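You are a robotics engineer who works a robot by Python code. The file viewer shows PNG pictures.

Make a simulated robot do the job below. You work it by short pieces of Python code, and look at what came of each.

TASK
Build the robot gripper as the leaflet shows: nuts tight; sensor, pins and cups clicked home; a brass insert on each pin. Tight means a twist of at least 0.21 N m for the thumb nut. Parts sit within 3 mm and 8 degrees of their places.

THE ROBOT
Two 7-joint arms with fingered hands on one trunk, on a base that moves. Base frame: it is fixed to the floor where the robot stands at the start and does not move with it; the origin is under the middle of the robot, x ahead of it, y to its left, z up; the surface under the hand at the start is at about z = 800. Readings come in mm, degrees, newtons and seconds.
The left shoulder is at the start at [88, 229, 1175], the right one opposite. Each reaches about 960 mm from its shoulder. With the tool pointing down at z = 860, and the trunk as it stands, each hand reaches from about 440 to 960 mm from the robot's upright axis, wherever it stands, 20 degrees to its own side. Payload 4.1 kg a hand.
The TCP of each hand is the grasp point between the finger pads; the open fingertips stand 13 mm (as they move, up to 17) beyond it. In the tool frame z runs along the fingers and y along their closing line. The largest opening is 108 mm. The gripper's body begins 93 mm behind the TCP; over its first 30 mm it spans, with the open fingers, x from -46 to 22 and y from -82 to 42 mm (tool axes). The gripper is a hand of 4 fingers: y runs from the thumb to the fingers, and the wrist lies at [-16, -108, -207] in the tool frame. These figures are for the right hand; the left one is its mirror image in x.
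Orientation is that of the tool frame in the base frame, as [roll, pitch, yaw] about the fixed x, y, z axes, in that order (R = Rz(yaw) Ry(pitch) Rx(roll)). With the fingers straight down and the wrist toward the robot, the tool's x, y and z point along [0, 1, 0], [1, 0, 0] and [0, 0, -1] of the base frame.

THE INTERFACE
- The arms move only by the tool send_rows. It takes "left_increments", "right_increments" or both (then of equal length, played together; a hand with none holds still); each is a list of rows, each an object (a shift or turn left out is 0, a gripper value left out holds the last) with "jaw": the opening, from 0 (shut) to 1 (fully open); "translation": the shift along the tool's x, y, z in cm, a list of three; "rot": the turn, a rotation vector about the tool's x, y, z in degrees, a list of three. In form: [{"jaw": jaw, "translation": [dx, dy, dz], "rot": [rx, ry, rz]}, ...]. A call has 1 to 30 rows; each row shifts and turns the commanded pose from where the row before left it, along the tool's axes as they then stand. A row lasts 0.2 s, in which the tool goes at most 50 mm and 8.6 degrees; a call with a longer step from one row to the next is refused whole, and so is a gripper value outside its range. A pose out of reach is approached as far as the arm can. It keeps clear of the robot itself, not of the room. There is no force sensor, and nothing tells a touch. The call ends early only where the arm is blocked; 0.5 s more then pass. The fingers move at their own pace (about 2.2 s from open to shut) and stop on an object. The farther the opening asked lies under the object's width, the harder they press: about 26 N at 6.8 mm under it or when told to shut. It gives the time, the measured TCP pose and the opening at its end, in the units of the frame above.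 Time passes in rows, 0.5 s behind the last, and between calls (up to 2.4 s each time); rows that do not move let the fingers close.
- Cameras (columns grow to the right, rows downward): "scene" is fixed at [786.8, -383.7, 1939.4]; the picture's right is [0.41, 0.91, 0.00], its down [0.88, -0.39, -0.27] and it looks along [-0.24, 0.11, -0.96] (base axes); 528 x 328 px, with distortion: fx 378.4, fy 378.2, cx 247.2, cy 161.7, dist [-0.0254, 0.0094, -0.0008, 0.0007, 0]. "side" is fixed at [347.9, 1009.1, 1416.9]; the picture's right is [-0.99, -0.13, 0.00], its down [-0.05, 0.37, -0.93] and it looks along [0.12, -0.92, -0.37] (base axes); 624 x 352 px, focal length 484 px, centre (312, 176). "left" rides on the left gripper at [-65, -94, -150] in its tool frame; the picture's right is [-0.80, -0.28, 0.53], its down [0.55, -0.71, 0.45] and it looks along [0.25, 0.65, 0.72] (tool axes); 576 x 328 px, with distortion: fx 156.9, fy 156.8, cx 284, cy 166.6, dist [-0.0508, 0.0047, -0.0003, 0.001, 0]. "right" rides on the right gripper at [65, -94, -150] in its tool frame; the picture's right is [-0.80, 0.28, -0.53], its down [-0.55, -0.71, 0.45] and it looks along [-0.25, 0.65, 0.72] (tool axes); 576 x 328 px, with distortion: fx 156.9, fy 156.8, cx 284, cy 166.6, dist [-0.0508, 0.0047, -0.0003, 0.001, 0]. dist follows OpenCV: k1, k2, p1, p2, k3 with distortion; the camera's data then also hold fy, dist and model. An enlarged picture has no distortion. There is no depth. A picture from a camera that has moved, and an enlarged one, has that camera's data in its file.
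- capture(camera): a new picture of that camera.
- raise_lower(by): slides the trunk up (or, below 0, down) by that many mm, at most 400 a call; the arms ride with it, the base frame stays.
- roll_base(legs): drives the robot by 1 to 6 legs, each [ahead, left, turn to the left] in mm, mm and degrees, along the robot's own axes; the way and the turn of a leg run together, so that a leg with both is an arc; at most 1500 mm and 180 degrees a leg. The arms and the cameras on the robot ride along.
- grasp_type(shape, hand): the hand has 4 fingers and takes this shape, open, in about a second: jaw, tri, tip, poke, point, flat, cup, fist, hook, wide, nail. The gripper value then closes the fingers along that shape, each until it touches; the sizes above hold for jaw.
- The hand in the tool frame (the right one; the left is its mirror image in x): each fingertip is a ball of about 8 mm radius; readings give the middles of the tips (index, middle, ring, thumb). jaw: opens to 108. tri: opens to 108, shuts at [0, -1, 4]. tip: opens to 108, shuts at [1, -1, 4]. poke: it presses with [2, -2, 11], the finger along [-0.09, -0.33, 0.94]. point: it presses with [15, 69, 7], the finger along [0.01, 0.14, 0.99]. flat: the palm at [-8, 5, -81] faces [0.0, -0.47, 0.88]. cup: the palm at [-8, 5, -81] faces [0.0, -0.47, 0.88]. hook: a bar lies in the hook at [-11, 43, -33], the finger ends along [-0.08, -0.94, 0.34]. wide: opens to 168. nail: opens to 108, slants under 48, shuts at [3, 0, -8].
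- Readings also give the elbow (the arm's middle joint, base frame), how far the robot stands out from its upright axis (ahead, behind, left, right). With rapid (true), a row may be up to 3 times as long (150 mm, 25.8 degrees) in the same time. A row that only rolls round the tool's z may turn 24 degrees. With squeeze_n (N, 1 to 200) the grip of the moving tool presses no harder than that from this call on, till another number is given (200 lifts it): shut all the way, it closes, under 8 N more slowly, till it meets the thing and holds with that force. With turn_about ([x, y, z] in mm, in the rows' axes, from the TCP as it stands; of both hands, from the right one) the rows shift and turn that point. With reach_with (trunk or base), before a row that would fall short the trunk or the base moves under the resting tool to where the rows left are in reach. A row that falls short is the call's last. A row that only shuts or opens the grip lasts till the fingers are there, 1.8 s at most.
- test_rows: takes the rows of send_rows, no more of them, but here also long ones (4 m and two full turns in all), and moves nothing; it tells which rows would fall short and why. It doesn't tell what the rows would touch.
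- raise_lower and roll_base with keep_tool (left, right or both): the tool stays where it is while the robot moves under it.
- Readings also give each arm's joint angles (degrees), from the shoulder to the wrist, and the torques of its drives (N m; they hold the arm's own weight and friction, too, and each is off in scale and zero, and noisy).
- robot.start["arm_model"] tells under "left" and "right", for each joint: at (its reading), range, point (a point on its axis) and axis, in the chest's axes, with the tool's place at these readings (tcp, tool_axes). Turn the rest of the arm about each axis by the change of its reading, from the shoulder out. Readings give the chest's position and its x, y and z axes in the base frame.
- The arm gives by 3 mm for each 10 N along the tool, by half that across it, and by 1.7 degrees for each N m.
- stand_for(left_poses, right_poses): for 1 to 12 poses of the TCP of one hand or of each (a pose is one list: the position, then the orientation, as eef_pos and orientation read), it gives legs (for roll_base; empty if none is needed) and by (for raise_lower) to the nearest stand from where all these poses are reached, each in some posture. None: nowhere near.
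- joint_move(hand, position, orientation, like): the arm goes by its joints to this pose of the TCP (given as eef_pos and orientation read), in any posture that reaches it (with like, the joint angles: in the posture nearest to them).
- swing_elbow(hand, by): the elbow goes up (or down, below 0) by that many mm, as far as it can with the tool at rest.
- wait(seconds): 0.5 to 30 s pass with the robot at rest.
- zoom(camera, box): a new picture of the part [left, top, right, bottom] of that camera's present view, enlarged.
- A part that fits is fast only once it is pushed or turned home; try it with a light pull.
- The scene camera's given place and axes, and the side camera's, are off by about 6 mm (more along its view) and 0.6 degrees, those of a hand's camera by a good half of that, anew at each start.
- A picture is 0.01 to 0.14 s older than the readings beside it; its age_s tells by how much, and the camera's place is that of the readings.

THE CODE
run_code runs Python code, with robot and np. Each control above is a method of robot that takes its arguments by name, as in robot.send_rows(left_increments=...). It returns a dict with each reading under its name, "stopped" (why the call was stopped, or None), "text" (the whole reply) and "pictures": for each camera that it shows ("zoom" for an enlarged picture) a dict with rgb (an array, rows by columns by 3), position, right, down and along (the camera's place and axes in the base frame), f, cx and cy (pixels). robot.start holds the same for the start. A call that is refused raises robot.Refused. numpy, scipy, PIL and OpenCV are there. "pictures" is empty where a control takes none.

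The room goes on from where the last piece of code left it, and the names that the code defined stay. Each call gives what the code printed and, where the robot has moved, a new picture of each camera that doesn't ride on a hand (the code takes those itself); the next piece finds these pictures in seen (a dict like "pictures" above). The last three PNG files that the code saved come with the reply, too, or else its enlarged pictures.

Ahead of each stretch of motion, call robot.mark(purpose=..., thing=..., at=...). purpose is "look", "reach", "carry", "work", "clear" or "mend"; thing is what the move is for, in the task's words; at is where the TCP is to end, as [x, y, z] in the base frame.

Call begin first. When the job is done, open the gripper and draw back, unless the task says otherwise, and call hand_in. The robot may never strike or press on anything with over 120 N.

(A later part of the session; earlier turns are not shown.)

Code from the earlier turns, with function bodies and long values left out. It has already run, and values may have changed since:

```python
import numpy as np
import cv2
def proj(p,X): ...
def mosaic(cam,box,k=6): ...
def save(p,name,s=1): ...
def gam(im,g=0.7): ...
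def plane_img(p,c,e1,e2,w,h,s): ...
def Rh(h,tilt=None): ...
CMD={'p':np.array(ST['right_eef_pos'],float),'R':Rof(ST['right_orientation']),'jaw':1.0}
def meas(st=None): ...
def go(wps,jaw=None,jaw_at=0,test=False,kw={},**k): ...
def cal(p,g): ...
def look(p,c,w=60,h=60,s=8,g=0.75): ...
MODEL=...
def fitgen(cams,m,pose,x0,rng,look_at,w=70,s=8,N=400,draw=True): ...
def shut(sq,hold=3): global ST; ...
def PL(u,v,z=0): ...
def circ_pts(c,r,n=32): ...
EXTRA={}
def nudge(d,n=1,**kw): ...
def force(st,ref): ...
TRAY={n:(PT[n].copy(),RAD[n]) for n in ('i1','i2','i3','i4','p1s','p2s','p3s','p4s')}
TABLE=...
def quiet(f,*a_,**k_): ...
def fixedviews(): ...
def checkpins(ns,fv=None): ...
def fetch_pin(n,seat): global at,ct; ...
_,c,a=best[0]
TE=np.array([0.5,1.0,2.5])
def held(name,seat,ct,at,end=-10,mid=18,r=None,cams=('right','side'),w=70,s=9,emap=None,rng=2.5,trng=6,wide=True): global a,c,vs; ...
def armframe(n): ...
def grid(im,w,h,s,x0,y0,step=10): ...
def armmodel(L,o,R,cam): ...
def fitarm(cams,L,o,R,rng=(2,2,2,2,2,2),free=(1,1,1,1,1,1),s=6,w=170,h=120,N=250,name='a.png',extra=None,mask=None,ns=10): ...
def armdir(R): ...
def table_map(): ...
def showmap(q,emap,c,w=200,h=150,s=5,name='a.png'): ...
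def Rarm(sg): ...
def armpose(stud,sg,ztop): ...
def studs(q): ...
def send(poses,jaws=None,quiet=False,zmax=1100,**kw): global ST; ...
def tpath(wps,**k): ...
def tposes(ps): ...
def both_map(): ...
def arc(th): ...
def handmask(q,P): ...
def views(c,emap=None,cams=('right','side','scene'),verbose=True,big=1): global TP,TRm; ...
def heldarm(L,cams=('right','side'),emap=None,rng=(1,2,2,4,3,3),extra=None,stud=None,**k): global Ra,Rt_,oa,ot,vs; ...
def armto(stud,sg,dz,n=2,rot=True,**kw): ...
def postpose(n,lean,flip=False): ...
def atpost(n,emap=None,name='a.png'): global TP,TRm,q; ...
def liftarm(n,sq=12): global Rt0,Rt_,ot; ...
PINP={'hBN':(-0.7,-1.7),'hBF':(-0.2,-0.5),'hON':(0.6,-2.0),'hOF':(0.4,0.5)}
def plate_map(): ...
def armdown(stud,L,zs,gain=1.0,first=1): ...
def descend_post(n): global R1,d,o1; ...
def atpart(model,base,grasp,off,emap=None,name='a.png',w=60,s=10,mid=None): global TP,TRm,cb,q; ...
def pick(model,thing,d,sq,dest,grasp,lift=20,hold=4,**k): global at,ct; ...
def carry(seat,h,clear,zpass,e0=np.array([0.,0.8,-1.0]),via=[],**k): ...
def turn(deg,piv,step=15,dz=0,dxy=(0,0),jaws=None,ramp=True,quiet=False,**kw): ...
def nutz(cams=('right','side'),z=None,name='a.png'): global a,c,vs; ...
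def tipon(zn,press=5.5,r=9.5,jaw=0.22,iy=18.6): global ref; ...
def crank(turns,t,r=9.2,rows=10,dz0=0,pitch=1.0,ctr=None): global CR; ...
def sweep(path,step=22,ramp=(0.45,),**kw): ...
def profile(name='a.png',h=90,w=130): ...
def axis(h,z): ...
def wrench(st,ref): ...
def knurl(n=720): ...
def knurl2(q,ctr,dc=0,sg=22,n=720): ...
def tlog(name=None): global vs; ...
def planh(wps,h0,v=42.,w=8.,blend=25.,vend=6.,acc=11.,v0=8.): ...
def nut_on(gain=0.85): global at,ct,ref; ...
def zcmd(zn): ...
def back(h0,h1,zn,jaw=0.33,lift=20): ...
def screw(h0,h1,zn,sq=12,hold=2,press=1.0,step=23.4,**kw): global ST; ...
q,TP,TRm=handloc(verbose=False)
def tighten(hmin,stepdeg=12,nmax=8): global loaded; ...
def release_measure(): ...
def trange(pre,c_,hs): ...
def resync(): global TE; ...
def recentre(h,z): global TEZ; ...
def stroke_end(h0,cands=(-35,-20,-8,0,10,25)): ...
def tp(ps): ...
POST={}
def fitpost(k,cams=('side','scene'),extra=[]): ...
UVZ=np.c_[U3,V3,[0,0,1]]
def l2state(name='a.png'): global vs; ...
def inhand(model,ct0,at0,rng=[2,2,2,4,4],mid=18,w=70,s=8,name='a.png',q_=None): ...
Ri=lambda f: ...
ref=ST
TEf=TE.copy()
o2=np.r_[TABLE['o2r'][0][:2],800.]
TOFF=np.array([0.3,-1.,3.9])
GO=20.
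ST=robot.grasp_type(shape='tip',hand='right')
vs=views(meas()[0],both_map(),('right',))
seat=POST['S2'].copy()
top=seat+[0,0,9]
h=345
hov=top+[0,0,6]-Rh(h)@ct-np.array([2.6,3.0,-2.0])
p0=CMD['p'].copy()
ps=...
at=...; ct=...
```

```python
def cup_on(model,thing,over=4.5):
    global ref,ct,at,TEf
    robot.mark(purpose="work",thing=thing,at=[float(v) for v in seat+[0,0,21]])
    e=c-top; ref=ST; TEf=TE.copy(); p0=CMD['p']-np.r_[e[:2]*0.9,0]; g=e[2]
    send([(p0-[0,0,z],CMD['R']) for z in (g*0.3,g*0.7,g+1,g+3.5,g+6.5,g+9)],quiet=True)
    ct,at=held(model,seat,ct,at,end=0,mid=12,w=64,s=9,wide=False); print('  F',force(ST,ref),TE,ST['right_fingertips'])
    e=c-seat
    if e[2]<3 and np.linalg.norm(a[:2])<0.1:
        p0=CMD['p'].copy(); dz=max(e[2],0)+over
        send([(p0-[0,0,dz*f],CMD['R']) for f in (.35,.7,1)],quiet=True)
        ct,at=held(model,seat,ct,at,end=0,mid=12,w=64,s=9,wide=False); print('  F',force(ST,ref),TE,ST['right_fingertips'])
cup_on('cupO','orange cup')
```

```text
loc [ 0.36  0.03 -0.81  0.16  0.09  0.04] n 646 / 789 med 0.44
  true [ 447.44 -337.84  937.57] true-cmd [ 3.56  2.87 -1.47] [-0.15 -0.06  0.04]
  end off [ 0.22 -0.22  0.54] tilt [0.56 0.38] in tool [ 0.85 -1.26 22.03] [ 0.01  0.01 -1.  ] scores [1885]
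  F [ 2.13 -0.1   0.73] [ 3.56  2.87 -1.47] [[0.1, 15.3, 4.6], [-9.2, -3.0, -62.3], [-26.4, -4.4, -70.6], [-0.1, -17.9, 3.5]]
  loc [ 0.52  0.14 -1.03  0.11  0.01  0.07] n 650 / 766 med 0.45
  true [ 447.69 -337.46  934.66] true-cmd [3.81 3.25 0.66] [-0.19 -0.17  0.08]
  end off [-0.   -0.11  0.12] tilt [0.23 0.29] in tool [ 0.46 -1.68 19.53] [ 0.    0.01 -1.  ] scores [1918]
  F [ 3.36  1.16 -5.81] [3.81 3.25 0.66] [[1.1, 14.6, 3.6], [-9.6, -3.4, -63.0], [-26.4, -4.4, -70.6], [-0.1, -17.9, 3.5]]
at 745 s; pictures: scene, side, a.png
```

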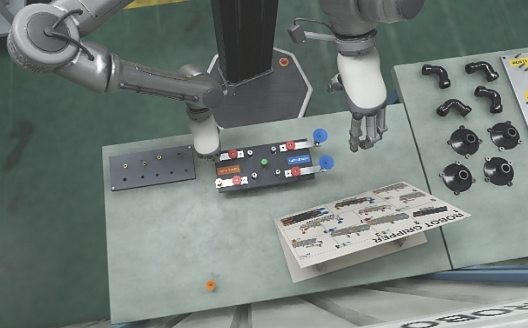

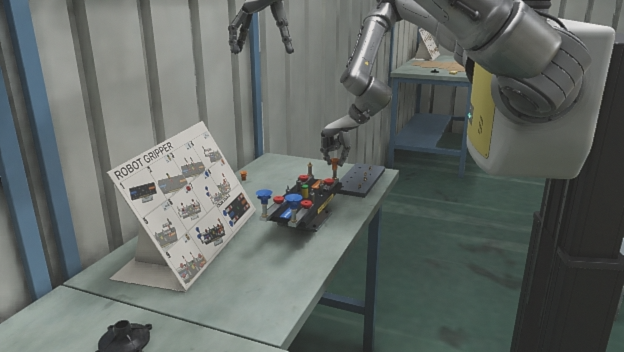

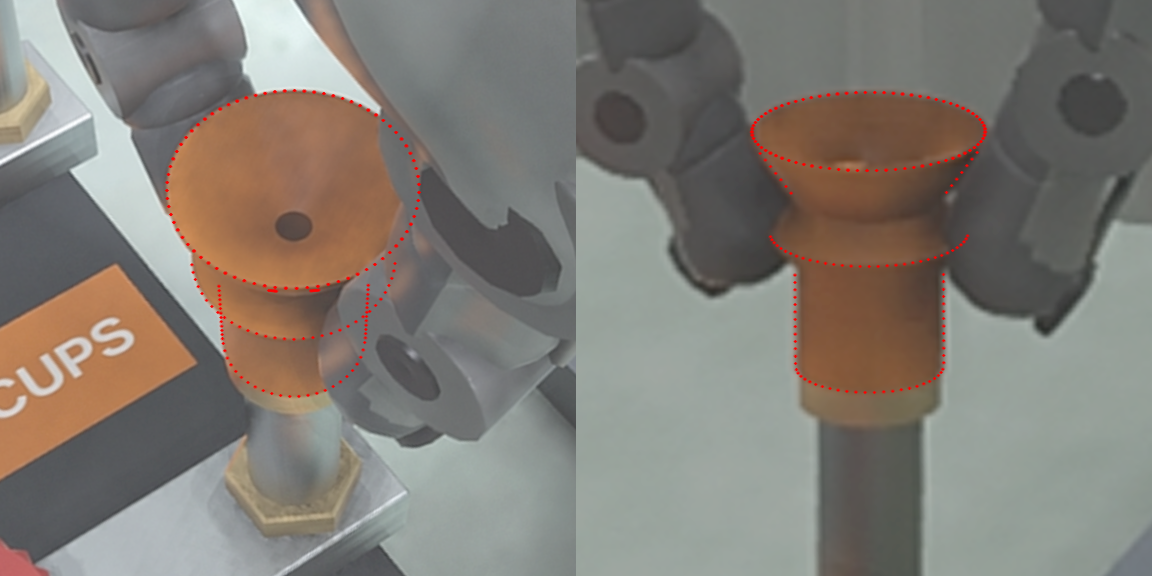

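```python
def cup_pull(model,free,extra=2.7):
    global ct,at
    lagz=TE[2]-free; p0=CMD['p'].copy(); up=max(lagz,0)+extra
    send([(p0+[0,0,up*f],CMD['R']) for f in (0.4,0.75,1)],quiet=True)
    ct,at=held(model,seat,ct,at,end=0,mid=12,w=64,s=9,wide=False); print('  F',force(ST,ref),TE,'lag',TE[2]-free,ST['right_fingertips'])
cup_pull('cupO',-1.6)
```

```text
loc [-0.25 -0.45  0.57  0.08 -0.06  0.03] n 643 / 768 med 0.44
  true [ 447.64 -337.51  935.2 ] true-cmd [ 3.76  3.2  -3.76] [-0.16 -0.07  0.06]
  end off [-0.02 -0.09  0.15] tilt [0.26 0.29] in tool [ 0.53 -1.64 20.05] [ 0.  0. -1.] scores [1933]
  F [ 0.66 -0.69  5.76] [ 3.76  3.2  -3.76] lag -2.1575504752423966 [[0.4, 14.7, 3.8], [-9.6, -3.4, -63.0], [-26.4, -4.4, -70.6], [-0.1, -17.9, 3.5]]
at 746 s; pictures: scene, side, a.png
```

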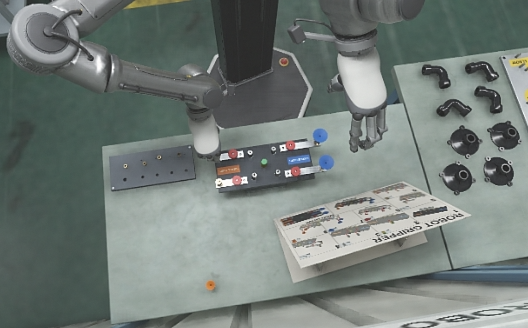

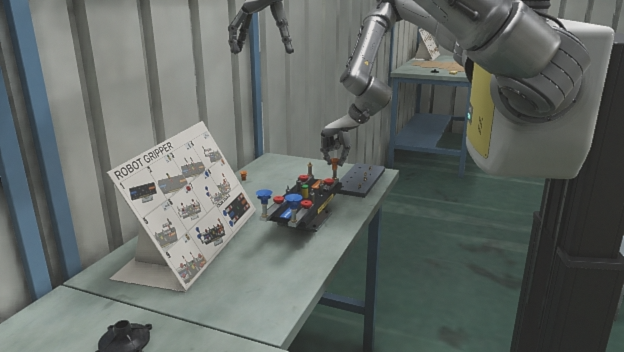

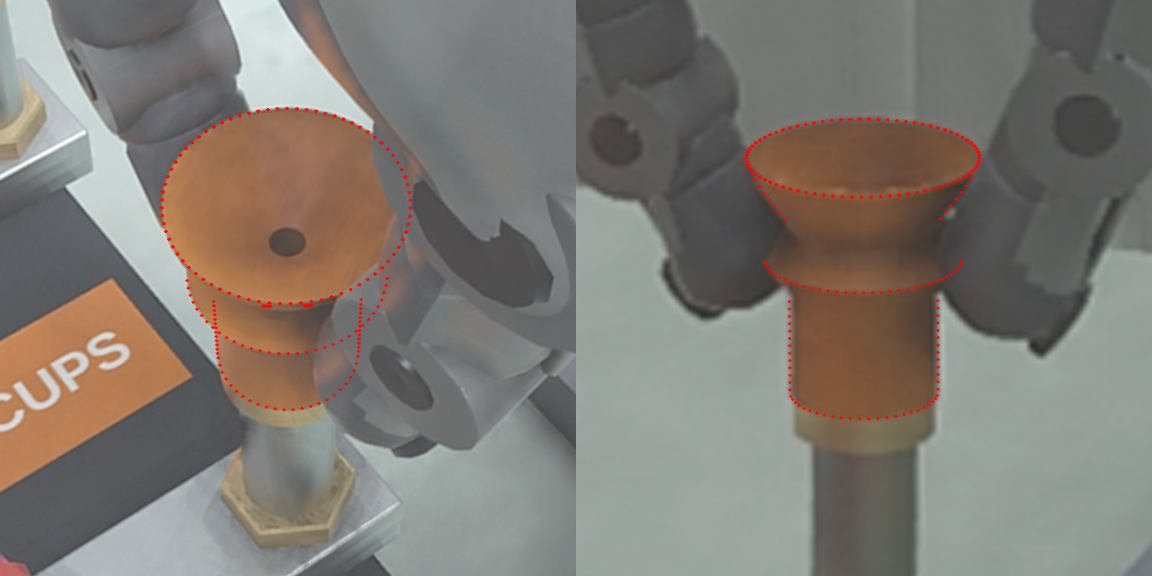

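```python
EXTRA['cON']=(POST['S2']+[0,0,28],12.9)
p0=CMD['p'].copy(); R0=CMD['R']; TE1=np.array([4.,3.3,-2.0])
for h in (335,328,320):
    hov=o2+[0,0,GO+32]-Rh(h)@TOFF-TE1
    ps=[(p0-[0,0,2.0],R0),(p0-[0,0,2.0],R0),(p0-[0,0,1.0],R0)]+planh([(np.r_[p0[:2],970],345),(np.r_[600,-410,962],338),(np.r_[hov[:2],895],h),(hov,h)],345,v=48,w=8.2,blend=[12,70,30],v0=7,acc=11,vend=6)
    if tp(ps+[(hov-[0,0,33],Rh(h))]):
        robot.mark(purpose="reach",thing="orange cup",at=[float(v) for v in o2+[0,0,GO+4]])
        send(ps,[0.37]+[None]*(len(ps)-1)); d=atpart('cupOh',o2,GO,TOFF,w=90,s=8); print(ST['right_joint angles']); break
```

```text
18 every row is in reach
 t 750.9 pos [ 769.4 -491.4  855.6] h -24.9 err [ 3.34  5.68 -2.3 ] rerr [0.22 0.01 0.1 ] w 40.6 stopped None
  loc [ 0.48  0.1   0.6   0.01 -0.   -0.01] n 37 / 43 med 0.19
  true [ 770.54 -492.3   856.39] true-cmd [ 4.48  4.78 -1.51] [ 0.08 -0.06  0.13]
  part shift [ 0.05 -0.04] to go [ -0.43  -1.52 -32.49] in tool [-1.62  0.24 32.49]
[75.4, 56.7, -114.4, 49.1, -86.6, 24.6, -133.3]
at 751 s; pictures: scene, side, a.png
```

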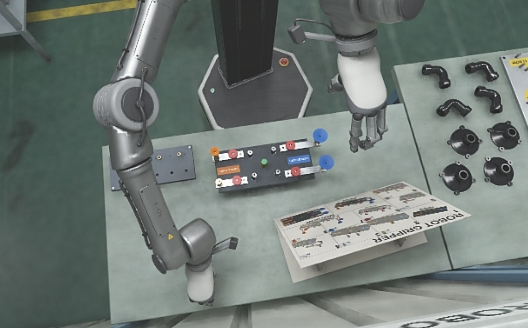

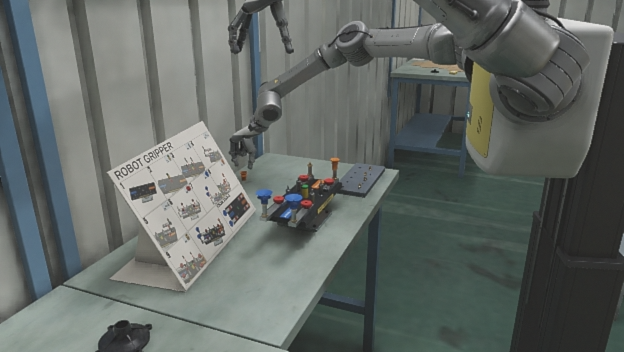

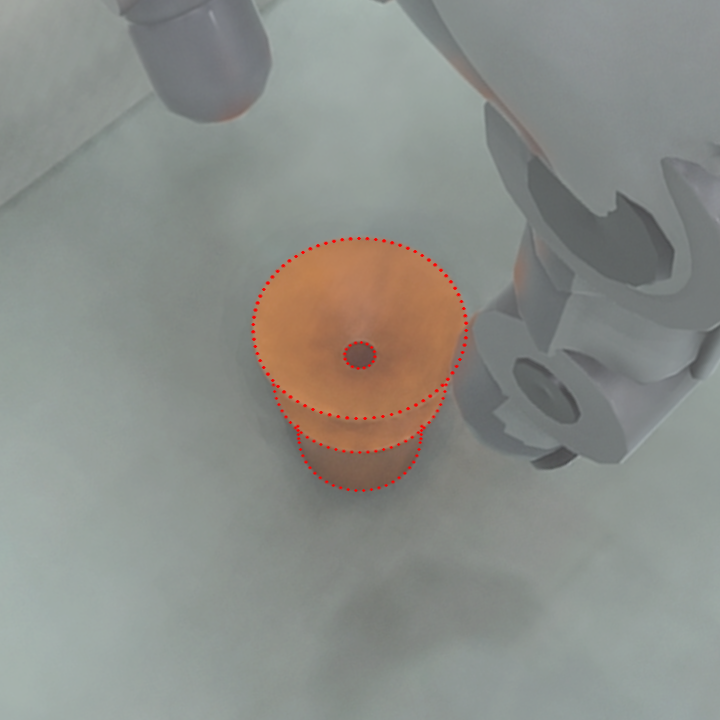

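```python
p0=CMD['p'].copy()
go([(p0+[d[0],d[1],-10],None),(p0+d+[0,0,0.5],None)],v=12,v0=5,acc=5,vend=3,blend=6)
d=atpart('cupOh',o2,GO,TOFF,w=90,s=8); print(TE,ST['right_fingertips'])
assert np.linalg.norm(d)<3
dd=np.r_[d[:2]*0.85,0] if np.linalg.norm(d[:2])>0.9 else np.zeros(3)
TABLE.pop('o2r'); ct=TRm.T@(cb-TP-dd); at=TRm.T@np.array([0,0,1.])
if dd.any(): nudge(dd,quiet=True)
shut(11,3); robot.mark(purpose="carry",thing="orange cup",at=[float(v) for v in POST['S1']+[0,0,23]])
go([(CMD['p']+[0,0,22],None)],v=10,v0=3,acc=4,vend=8); print(ST['right_fingertips'])
vs=views(meas()[0],both_map(),('right',)); ct,at=inhand('cupOh',ct,at,rng=[2.5,2,2,8,4],name='b.png')
```

```text
t 752.2 pos [ 770.3 -493.6  825.2] h -24.9 err [ 4.67  5.   -0.71] rerr [0.27 0.1  0.1 ] w 40.6 stopped None
  loc [ 0.24  0.76 -0.45  0.05  0.   -0.04] n 41 / 47 med 0.22
  true [ 770.91 -493.96  824.74] true-cmd [ 5.29  4.64 -1.17] [0.21 0.01 0.14]
  part shift [-0.02 -0.04] to go [-0.87  0.13 -0.84] in tool [-0.25 -0.84  0.84]
[ 5.29  4.64 -1.17] [[0.2, 27.7, 4.3], [-9.8, -3.7, -51.3], [-26.2, -8.1, -60.3], [-2.1, -27.9, 3.0]]
shut t 754.5 pos [ 770.5 -494.4  824. ] h -24.9 err [ 4.87  4.2  -1.91] rerr [0.22 0.01 0.1 ] w 18.0 stopped None
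  tips [[-0.2, 16.9, 4.7], [-9.6, -2.7, -62.5], [-27.1, -5.9, -70.0], [-1.0, -17.8, 4.0]]
 t 755.8 pos [ 770.8 -493.6  847.6] h -24.9 err [ 5.17  5.   -0.31] rerr [0.22 0.01 0.1 ] w 18.6 stopped None
[[-0.2, 16.9, 4.7], [-8.9, -3.0, -64.1], [-27.2, -3.9, -71.2], [-1.0, -17.8, 4.0]]
  loc [0. 0. 0. 0. 0. 0.] n 0 / 0 med nan
  true [ 771.03 -494.46  847.32] true-cmd [ 5.4   4.15 -0.59] [ 0.18 -0.03  0.09]
  in tool [ 0.95 -1.98 22.6 ] [ 0.03 -0.01 -1.  ]
at 756 s; pictures: scene, side, a.png, b.png
```

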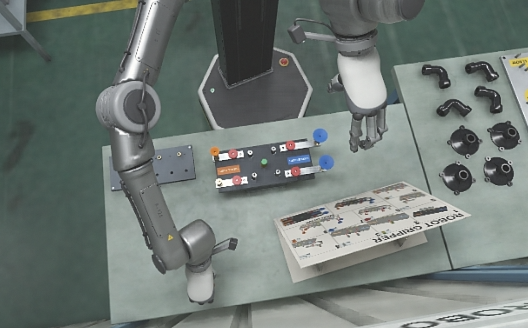

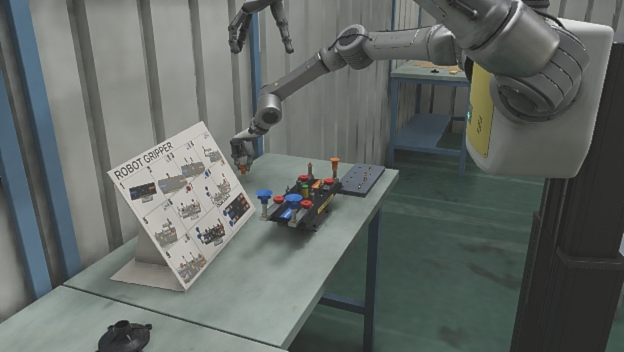

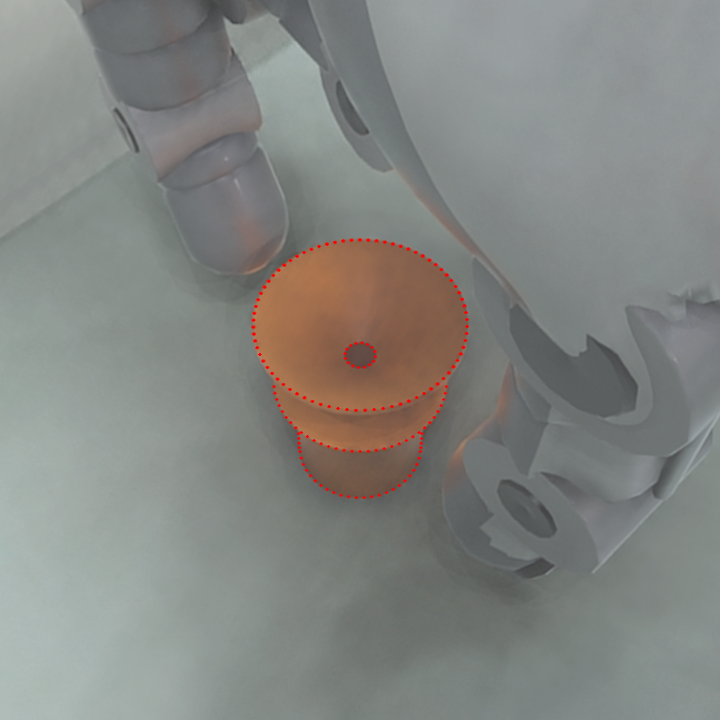

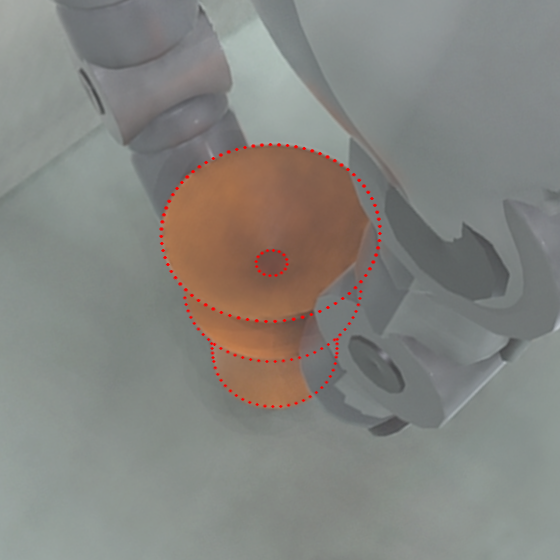

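```python
seat=POST['S1'].copy(); top=seat+[0,0,9]; h=345
hov=top+[0,0,6]-Rh(h)@ct-np.array([3.8,3.4,-1.6]); p0=CMD['p'].copy()
ps=planh([(np.r_[690,-452,968],338),(np.r_[hov[:2],968],h),(hov,h)],335,v=44,w=8.3,blend=[60,11],v0=9,acc=10,vend=4)
if tp(ps+[(hov-[0,0,22],Rh(h))]):
    send(ps); print(ST['right_fingertips'],ST['right_joint angles'])
    ct,at=held('cupO',top,ct,at,end=0,mid=12,w=64,s=9,wide=False); print(TE)
```

```text
13 every row is in reach
 t 759.5 pos [ 525.1 -358.5  950.8] h -14.9 err [ 3.83  4.38 -3.4 ] rerr [ 0.17 -0.15  0.1 ] w 18.6 stopped None
[[-0.2, 16.9, 4.7], [-8.9, -3.0, -64.1], [-27.2, -3.9, -71.2], [-1.0, -17.8, 4.0]] [97.2, 80.6, -121.0, 122.7, -138.5, 50.0, -78.8]
  loc [ 0.38  0.12  0.2   0.01  0.07 -0.12] n 622 / 797 med 0.46
  true [ 525.53 -359.05  950.44] true-cmd [ 4.25  3.83 -3.76] [ 0.23 -0.06  0.16]
  end off [0.54 0.32 3.1 ] tilt [1.16 0.46] in tool [ 0.78 -1.87 23.34] [ 0.02  0.02 -1.  ] scores [1824]
[ 4.25  3.83 -3.76]
at 759 s; pictures: scene, side, a.png
```

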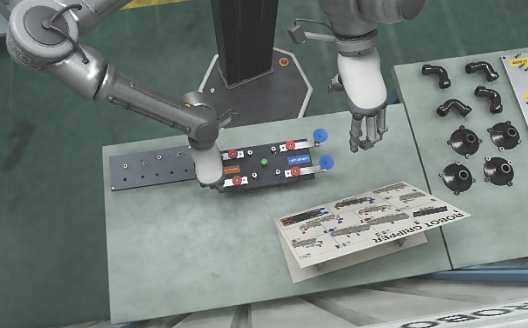

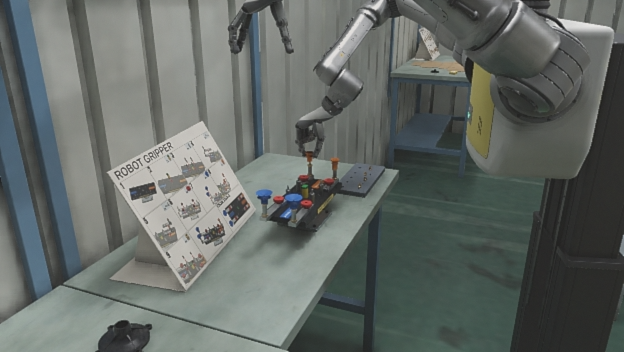

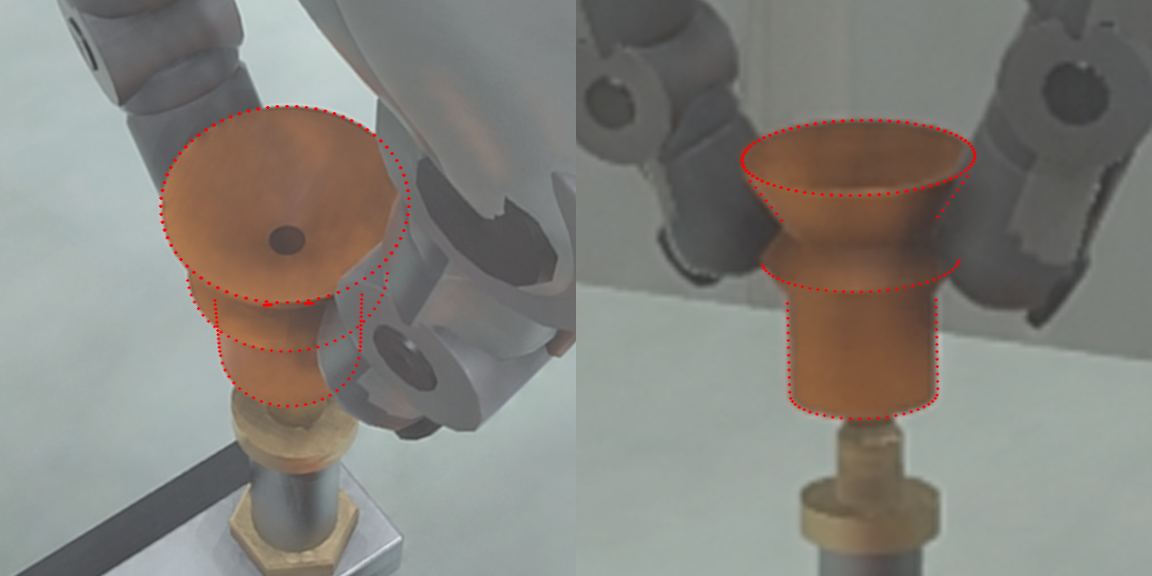

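```python
cup_on('cupO','orange cup',over=5)
```

```text
loc [-0.02 -0.21  1.35 -0.08  0.13  0.01] n 619 / 789 med 0.46
  true [ 525.12 -359.8   940.87] true-cmd [ 4.33  3.37 -1.23] [ 0.21 -0.06  0.16]
  end off [0.1  0.06 2.34] tilt [ 1.55 -0.09] in tool [ 1.24 -2.02 23.53] [ 0.01  0.03 -1.  ] scores [1858]
  F [-0.2   0.7  -0.52] [ 4.33  3.37 -1.23] [[1.3, 15.0, 3.9], [-8.9, -3.0, -64.1], [-27.2, -3.9, -71.2], [-1.0, -17.8, 4.0]]
  loc [ 0.4   0.14 -0.35  0.02 -0.05  0.02] n 609 / 751 med 0.43
  true [ 524.8  -359.36  936.26] true-cmd [4.02 3.81 1.49] [ 0.21 -0.13  0.1 ]
  end off [-0.12  0.18  0.13] tilt [0.14 0.13] in tool [ 0.96 -1.88 21.13] [ 0.01  0.   -1.  ] scores [1852]
  F [ 2.18  2.71 -8.78] [4.02 3.81 1.49] [[0.9, 15.4, 3.9], [-8.9, -3.0, -64.1], [-27.2, -3.9, -71.2], [-1.0, -17.8, 4.0]]
at 762 s; pictures: scene, side, a.png
```

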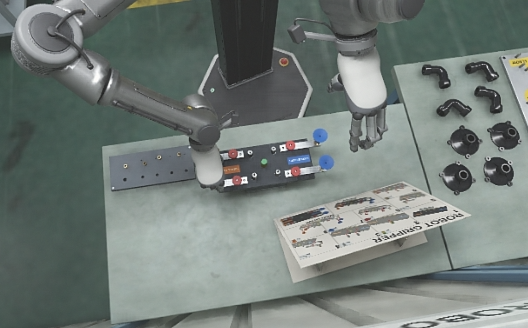

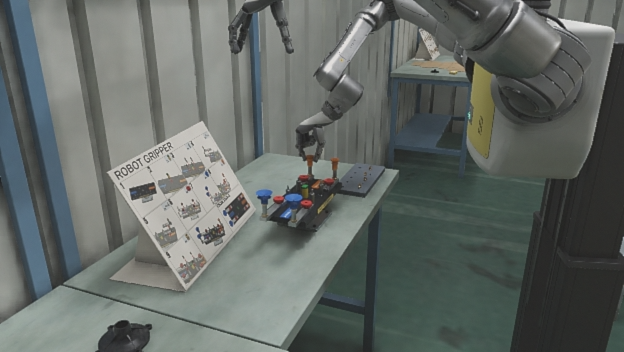

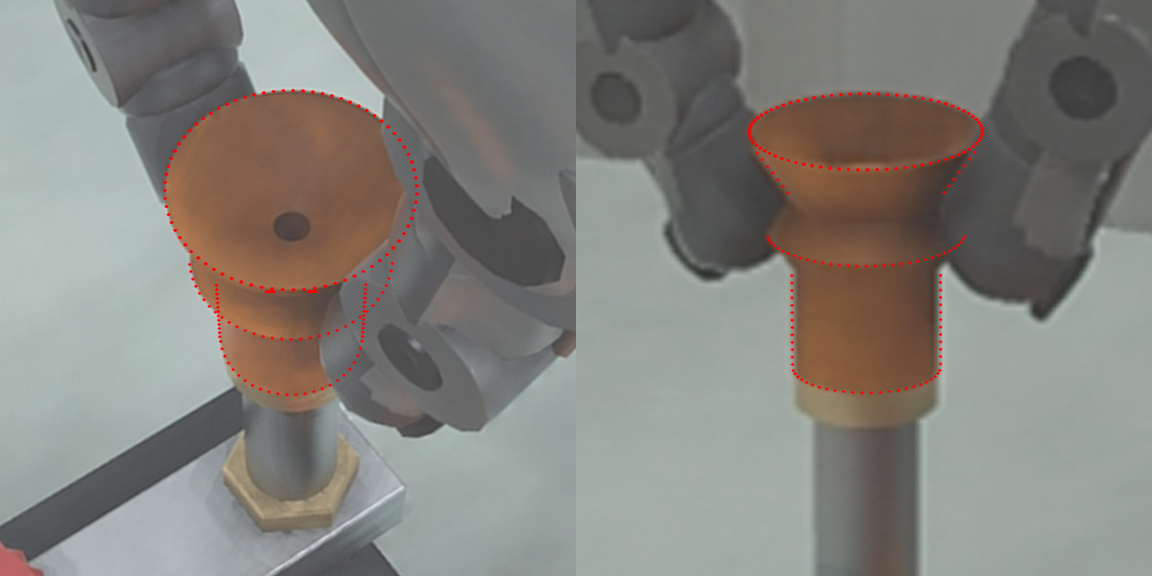

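```python
cup_pull('cupO',-1.6)
print(TRAY); print(PINP)
save(checkpins(['hBN','hBF','hON','hOF']),'b.png')
sd=cal(mosaic('side',[335,160,390,200]),'side')
INS={'i1':(371.7,-436),'i2':(356.7,-495.9),'i3':(356.7,-544),'i4':(340.7,-600.9)}
ims=[]
for k,v_ in INS.items():
    q_=look(sd,np.r_[v_,822],30,30,10)
    for z in range(816,830,2):
        u=proj(q_,np.r_[v_,z]); cv2.line(q_['rgb'],(int(u[0])-2,int(u[1])),(int(u[0])+2,int(u[1])),(255,0,0),1)
    ims.append(q_['rgb'])
save(np.hstack(ims),'c.png')
```

```text
loc [-0.23 -0.53  1.02 -0.01  0.1  -0.02] n 600 / 760 med 0.45
  true [ 524.71 -359.39  937.31] true-cmd [ 3.93  3.78 -3.25] [ 0.2  -0.03  0.17]
  end off [-0.15  0.21  0.21] tilt [0.12 0.11] in tool [ 1.05 -1.79 22.11] [ 0.01  0.   -1.  ] scores [1842]
  F [1.2  1.41 2.29] [ 3.93  3.78 -3.25] lag -1.6476841739102155 [[0.9, 15.4, 3.9], [-8.9, -3.0, -64.1], [-27.2, -3.9, -71.2], [-1.0, -17.8, 4.0]]
{'i1': (array([ 371.67, -435.99,  827.92]), 5.1), 'i2': (array([ 356.71, -495.88,  827.9 ]), 5.1), 'i3': (array([ 356.67, -543.97,  827.9 ]), 5.1), 'i4': (array([ 340.71, -600.91,  827.9 ]), 5.1)}
{'hBN': (-0.7, -1.7), 'hBF': (1.0, -2.3), 'hON': (0.6, -2.0), 'hOF': (0.4, 0.5)}
hBN [-0.31  0.09  0.31] [-0.22 -2.06]
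hBF [0.02 0.17 0.28] [ 1.2  -2.28]
hON [-0.19 -0.17  0.24] [ 0.79 -1.84]
hOF [-0.14  0.51  0.13] [0.25 0.51]
at 763 s; pictures: scene, side, a.png, b.png, c.png
```

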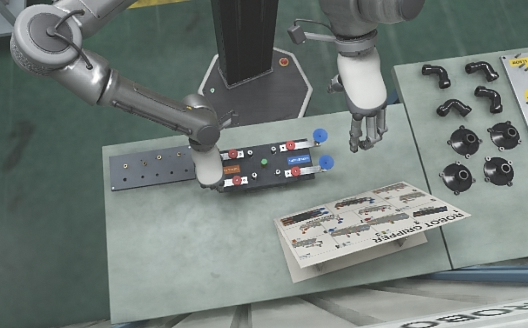

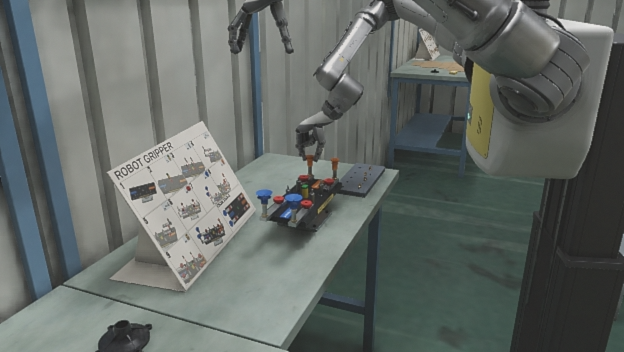

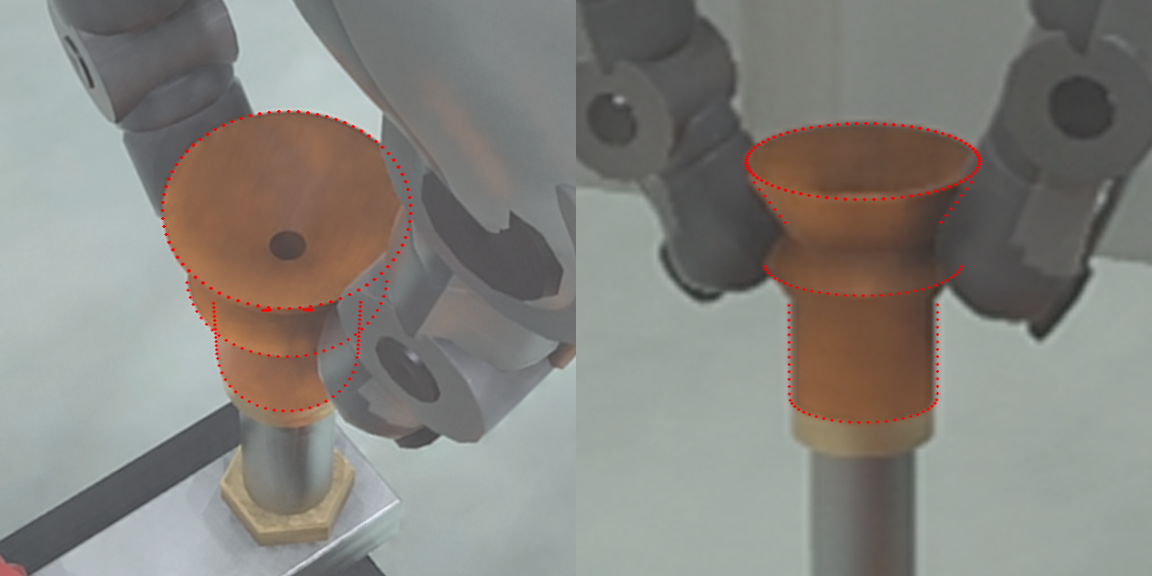

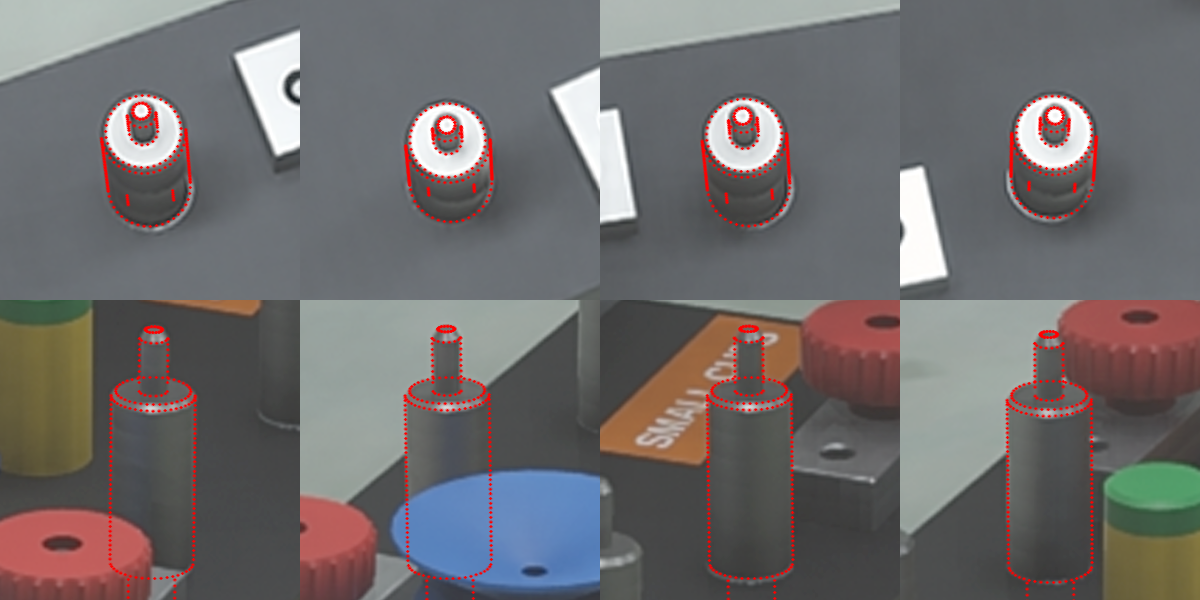

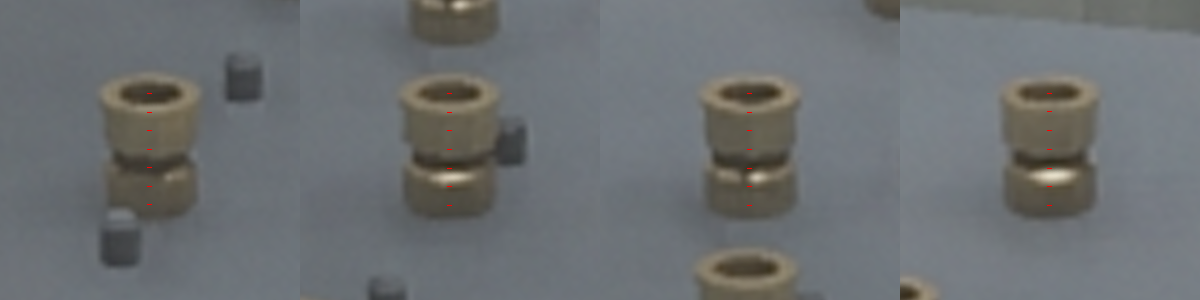

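```python
send([(CMD['p']+[0,0,0.75],CMD['R'])],quiet=True)
ct,at=held('cupO',seat,ct,at,end=0,mid=12,w=64,s=9,wide=False); print('  F',force(ST,ref),TE)
sc=cal(mosaic('scene',[105,135,205,200]),'scene')
im=grid(plane_img(sc,np.array([365,-520,818.]),[0,-1,0],[-1,0,0],260,130,4),260,130,4,520,-365,20); save(im,'b.png')
```

```text
loc [-0.25 -0.4   0.9  -0.04  0.09 -0.04] n 605 / 760 med 0.44
  true [ 524.78 -359.39  937.41] true-cmd [ 3.99  3.79 -3.9 ] [ 0.2  -0.09  0.16]
  end off [-0.15  0.12  0.13] tilt [0.24 0.23] in tool [ 0.93 -1.86 22.28] [ 0.01  0.   -1.  ] scores [1879]
  F [1.18 1.35 3.35] [ 3.99  3.79 -3.9 ]
at 764 s; pictures: scene, side, a.png, b.png
```

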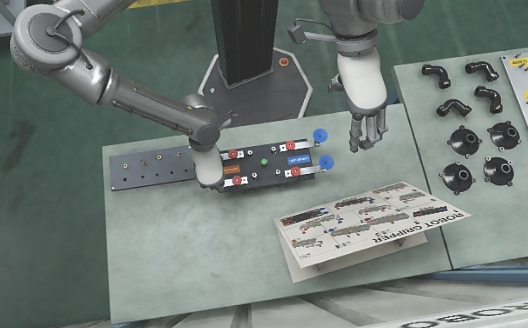

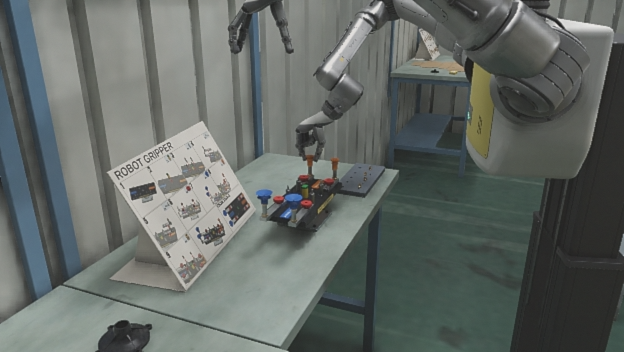

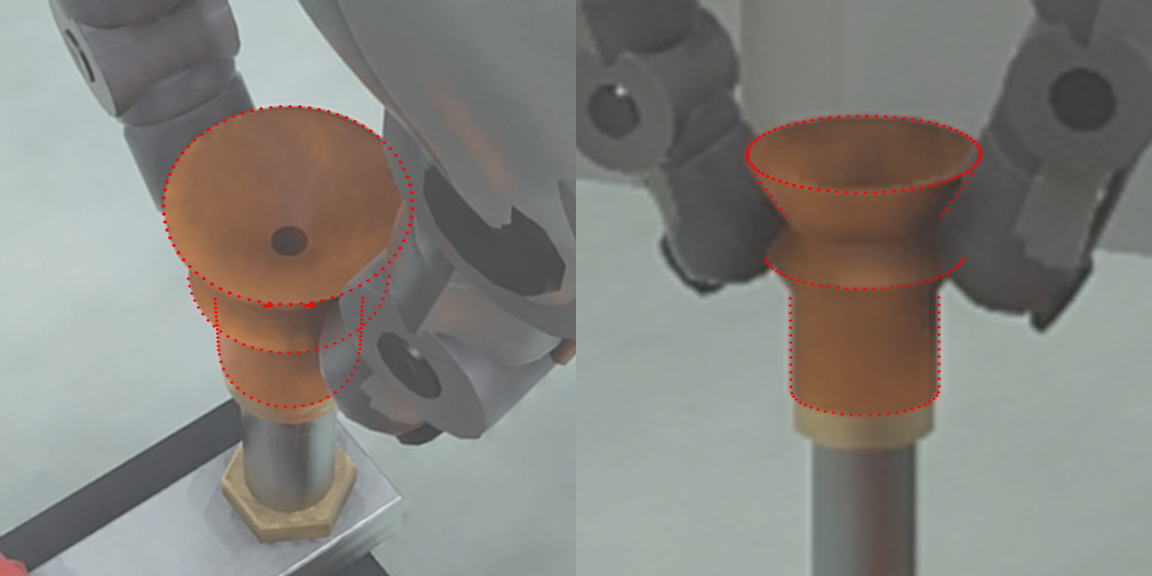

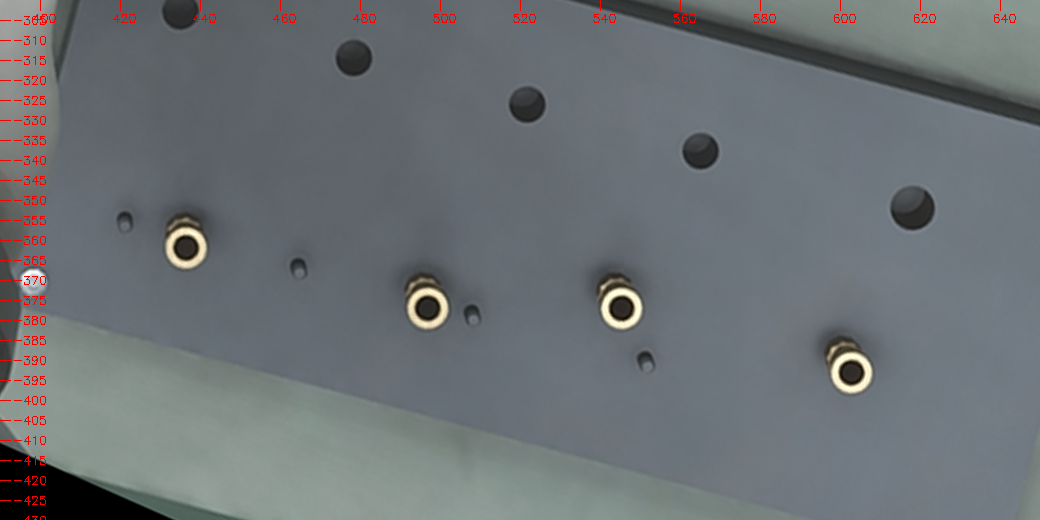

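```python
EXTRA['cOF']=(POST['S1']+[0,0,28],12.9)
MODEL['ins']=dict(seg=[(0.4,4.5,3.6,4.5),(6.2,4.6,10.2,4.6)],circ=[(11.9,5.1),(11.9,5.1),(11.9,2.95),(11.9,2.95),(0.1,4.4,'f')])
IB={k:np.r_[TRAY[k][0][:2],816.05] for k in TRAY}; GI=8.6; IOFF=np.array([0.1,-0.7,3.9])
k='i1'; h=330; p0=CMD['p'].copy(); R0=CMD['R']; TE1=np.array([4.,3.6,-2.0]); hov=IB[k]+[0,0,GI+22]-Rh(h)@IOFF-TE1
ps=[(p0-[0,0,2.2],R0),(p0-[0,0,2.2],R0),(p0-[0,0,1.2],R0)]+planh([(np.r_[p0[:2],972],345),(np.r_[450,-420,965],338),(np.r_[hov[:2],900],h),(hov,h)],345,v=44,w=8.2,blend=[12,40,30],v0=7,acc=11,vend=5)
if tp(ps+[(hov-[0,0,23],Rh(h))]):
    robot.mark(purpose="reach",thing="brass insert",at=[float(v) for v in IB[k]+[0,0,GI+4]])
    js=[0.35]+[None]*(len(ps)-1); js[7]=0.22
    send(ps,js); d=atpart('ins',IB[k],GI,IOFF,w=70,s=10); print(ST['right_joint angles'],ST['right_fingertips'])
```

```text
14 every row is in reach
 t 767.2 pos [ 372.4 -437.6  849.3] h -29.8 err [ 4.18  2.43 -3.25] rerr [-0.14 -0.04  0.2 ] w 22.2 stopped None
  loc [ 0.61 -0.16 -0.04  0.   -0.16 -0.05] n 56 / 81 med 0.68
  true [ 371.88 -438.87  849.88] true-cmd [ 3.66  1.16 -2.67] [-0.33 -0.07 -0.  ]
  part shift [ 0.31 -0.69] to go [  0.65   1.77 -21.33] in tool [ 1.95 -0.41 21.32]
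[54.1, 92.3, -98.6, 134.9, -164.0, 63.3, -61.9] [[-0.3, 19.4, 4.4], [-8.9, -3.3, -50.8], [-27.0, -7.9, -58.6], [-0.6, -19.9, 3.1]]
at 767 s; pictures: scene, side, a.png
```

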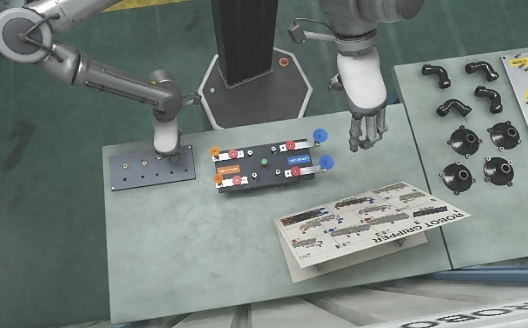

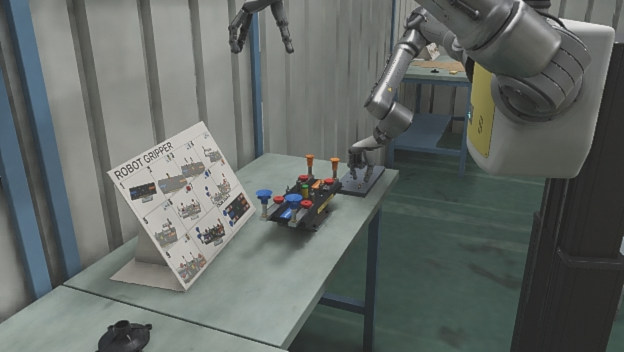

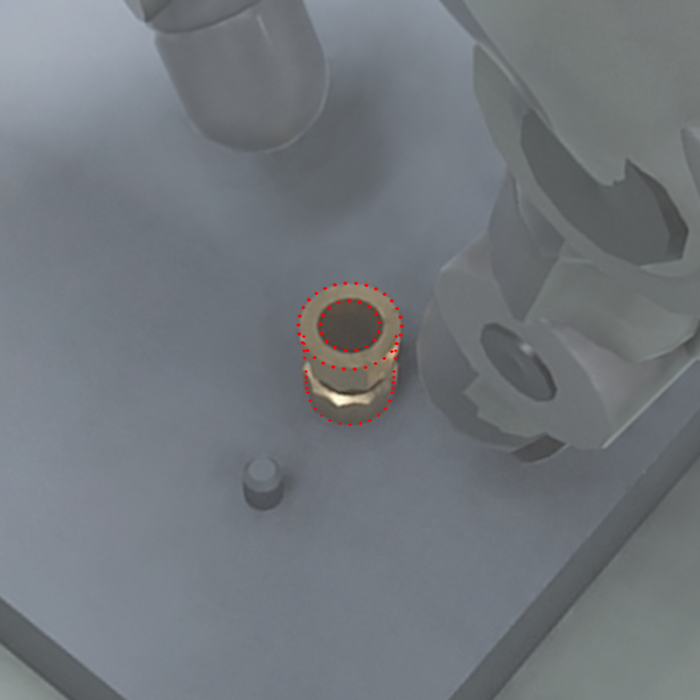

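```python
MARKS={}
ims=[]
for n,(y_,L_,r_,z_) in dict(h1=(-435,303,4.5,816.1),h2=(-478.5,314,4.5,816.1),h3=(-522,326,4.5,816.1),h4=(-565,337.5,4.5,816.1),h5=(-618,352,5.5,816.1),p1=(-421.3,356.3,1.5,820.1),p2=(-464.7,367.8,1.5,820.1),p3=(-508.2,379.5,1.5,820.1),p4=(-551.7,391.2,1.5,820.1)).items():
    P_=np.array([730-L_,y_,818.]); P_=sc['position']+(P_-sc['position'])*(z_-sc['position'][2])/(818-sc['position'][2])
    x,c_,_,qs=fitgen([sc],dict(seg=[],circ=[(0,r_)]),lambda x:(P_+[x[0],x[1],0],np.array([0,0,1.])),[0,0],[1,1],P_,w=16,s=10,N=30); MARKS[n]=(c_,r_); print(n,c_,x); ims.append(qs[0]['rgb'])
save(np.hstack(ims),'b.png')
_tm=table_map
def table_map():
    a_=_tm(); E=[a_]+[circ_pts(c_,r,32 if r>3 else 10) for c_,r in MARKS.values()]
    return np.vstack([e[0] for e in E]),np.vstack([e[1] for e in E])
for n in [n for n in TABLE if n[0] in 'LS']: TABLE.pop(n)
d=atpart('ins',IB[k],GI,IOFF,w=70,s=10,name=None)
showmap(q,both_map(),IB[k]+[20,-20,0],w=220,h=160,s=5,name='a.png')
```

```text
h1 [ 426.56 -435.21  816.1 ] [ 0.16 -0.12]
h2 [ 414.9  -478.64  816.1 ] [-0.48  0.03]
h3 [ 403.22 -522.05  816.1 ] [-0.14  0.19]
h4 [ 391.58 -565.47  816.1 ] [-0.26 -0.16]
h5 [ 377.32 -618.53  816.1 ] [ 0.   -0.14]
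p1 [ 374.54 -420.87  820.1 ] [0.08 0.36]
p2 [ 362.43 -465.22  820.1 ] [-0.55 -0.67]
p3 [ 350.81 -507.71  820.1 ] [-0.5   0.26]
p4 [ 339.09 -552.09  820.1 ] [-0.54 -0.71]
  loc [ 0.49 -1.07 -0.51  0.25 -0.07  0.07] n 111 / 146 med 0.39
  true [ 371.75 -438.22  850.21] true-cmd [ 3.53  1.81 -2.34] [-0.26  0.22 -0.  ]
  part shift [ 0.15 -0.19] to go [  0.64   1.62 -21.66] in tool [ 1.84 -0.24 21.65]
at 767 s; pictures: b.png, a.png
```

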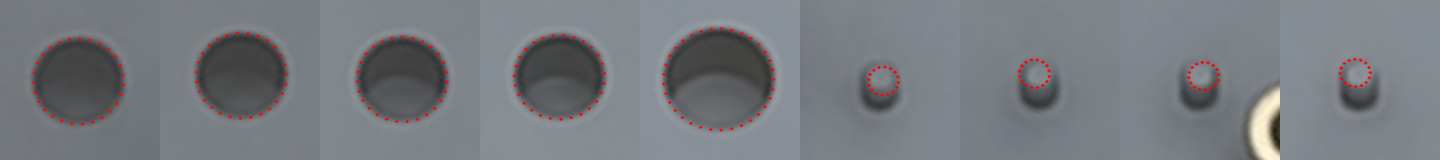

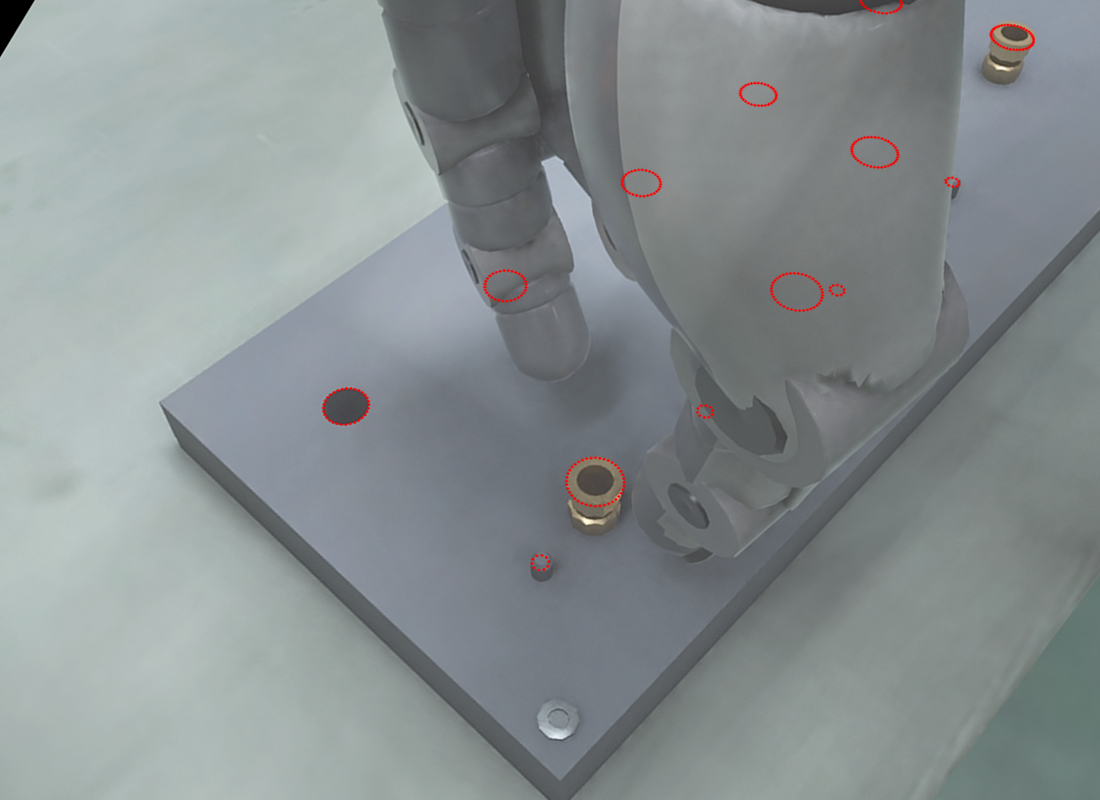

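```python
for n in ('p1','p2','p3','p4'): MARKS.pop(n)
ref=ST; p0=CMD['p'].copy()
go([(p0+[d[0],d[1],-7],None),(p0+d+[0,0,0.2],None)],v=8,v0=4,acc=4,vend=2.5,blend=4)
d=atpart('ins',IB[k],GI,IOFF,w=70,s=10); print(TE,force(ST,ref),ST['right_fingertips'])
v_=views(IB[k]+[0,0,10],None,('side',))[0]; save(gam(look(v_,IB[k]+[0,0,12],80,50,10)['rgb'],0.7),'b.png')
```

```text
t 768.6 pos [ 371.6 -435.2  829.9] h -29.8 err [ 2.74  3.21 -1.19] rerr [-0.  -0.   0.2] w 22.6 stopped None
  loc [ 0.91  0.21  0.74 -0.11  0.09 -0.2 ] n 86 / 109 med 0.39
  true [ 374.04 -436.89  829.31] true-cmd [ 5.18  1.53 -1.79] [ 0.12 -0.2   0.04]
  part shift [-0.   -0.04] to go [-1.84  0.41 -0.76] in tool [-0.56 -1.8   0.75]
[ 5.18  1.53 -1.79] [-3.63 -2.13  4.51] [[-0.3, 19.4, 4.4], [-8.9, -3.3, -50.8], [-27.0, -7.9, -58.6], [-0.6, -19.9, 3.1]]
at 769 s; pictures: scene, side, a.png, b.png
```

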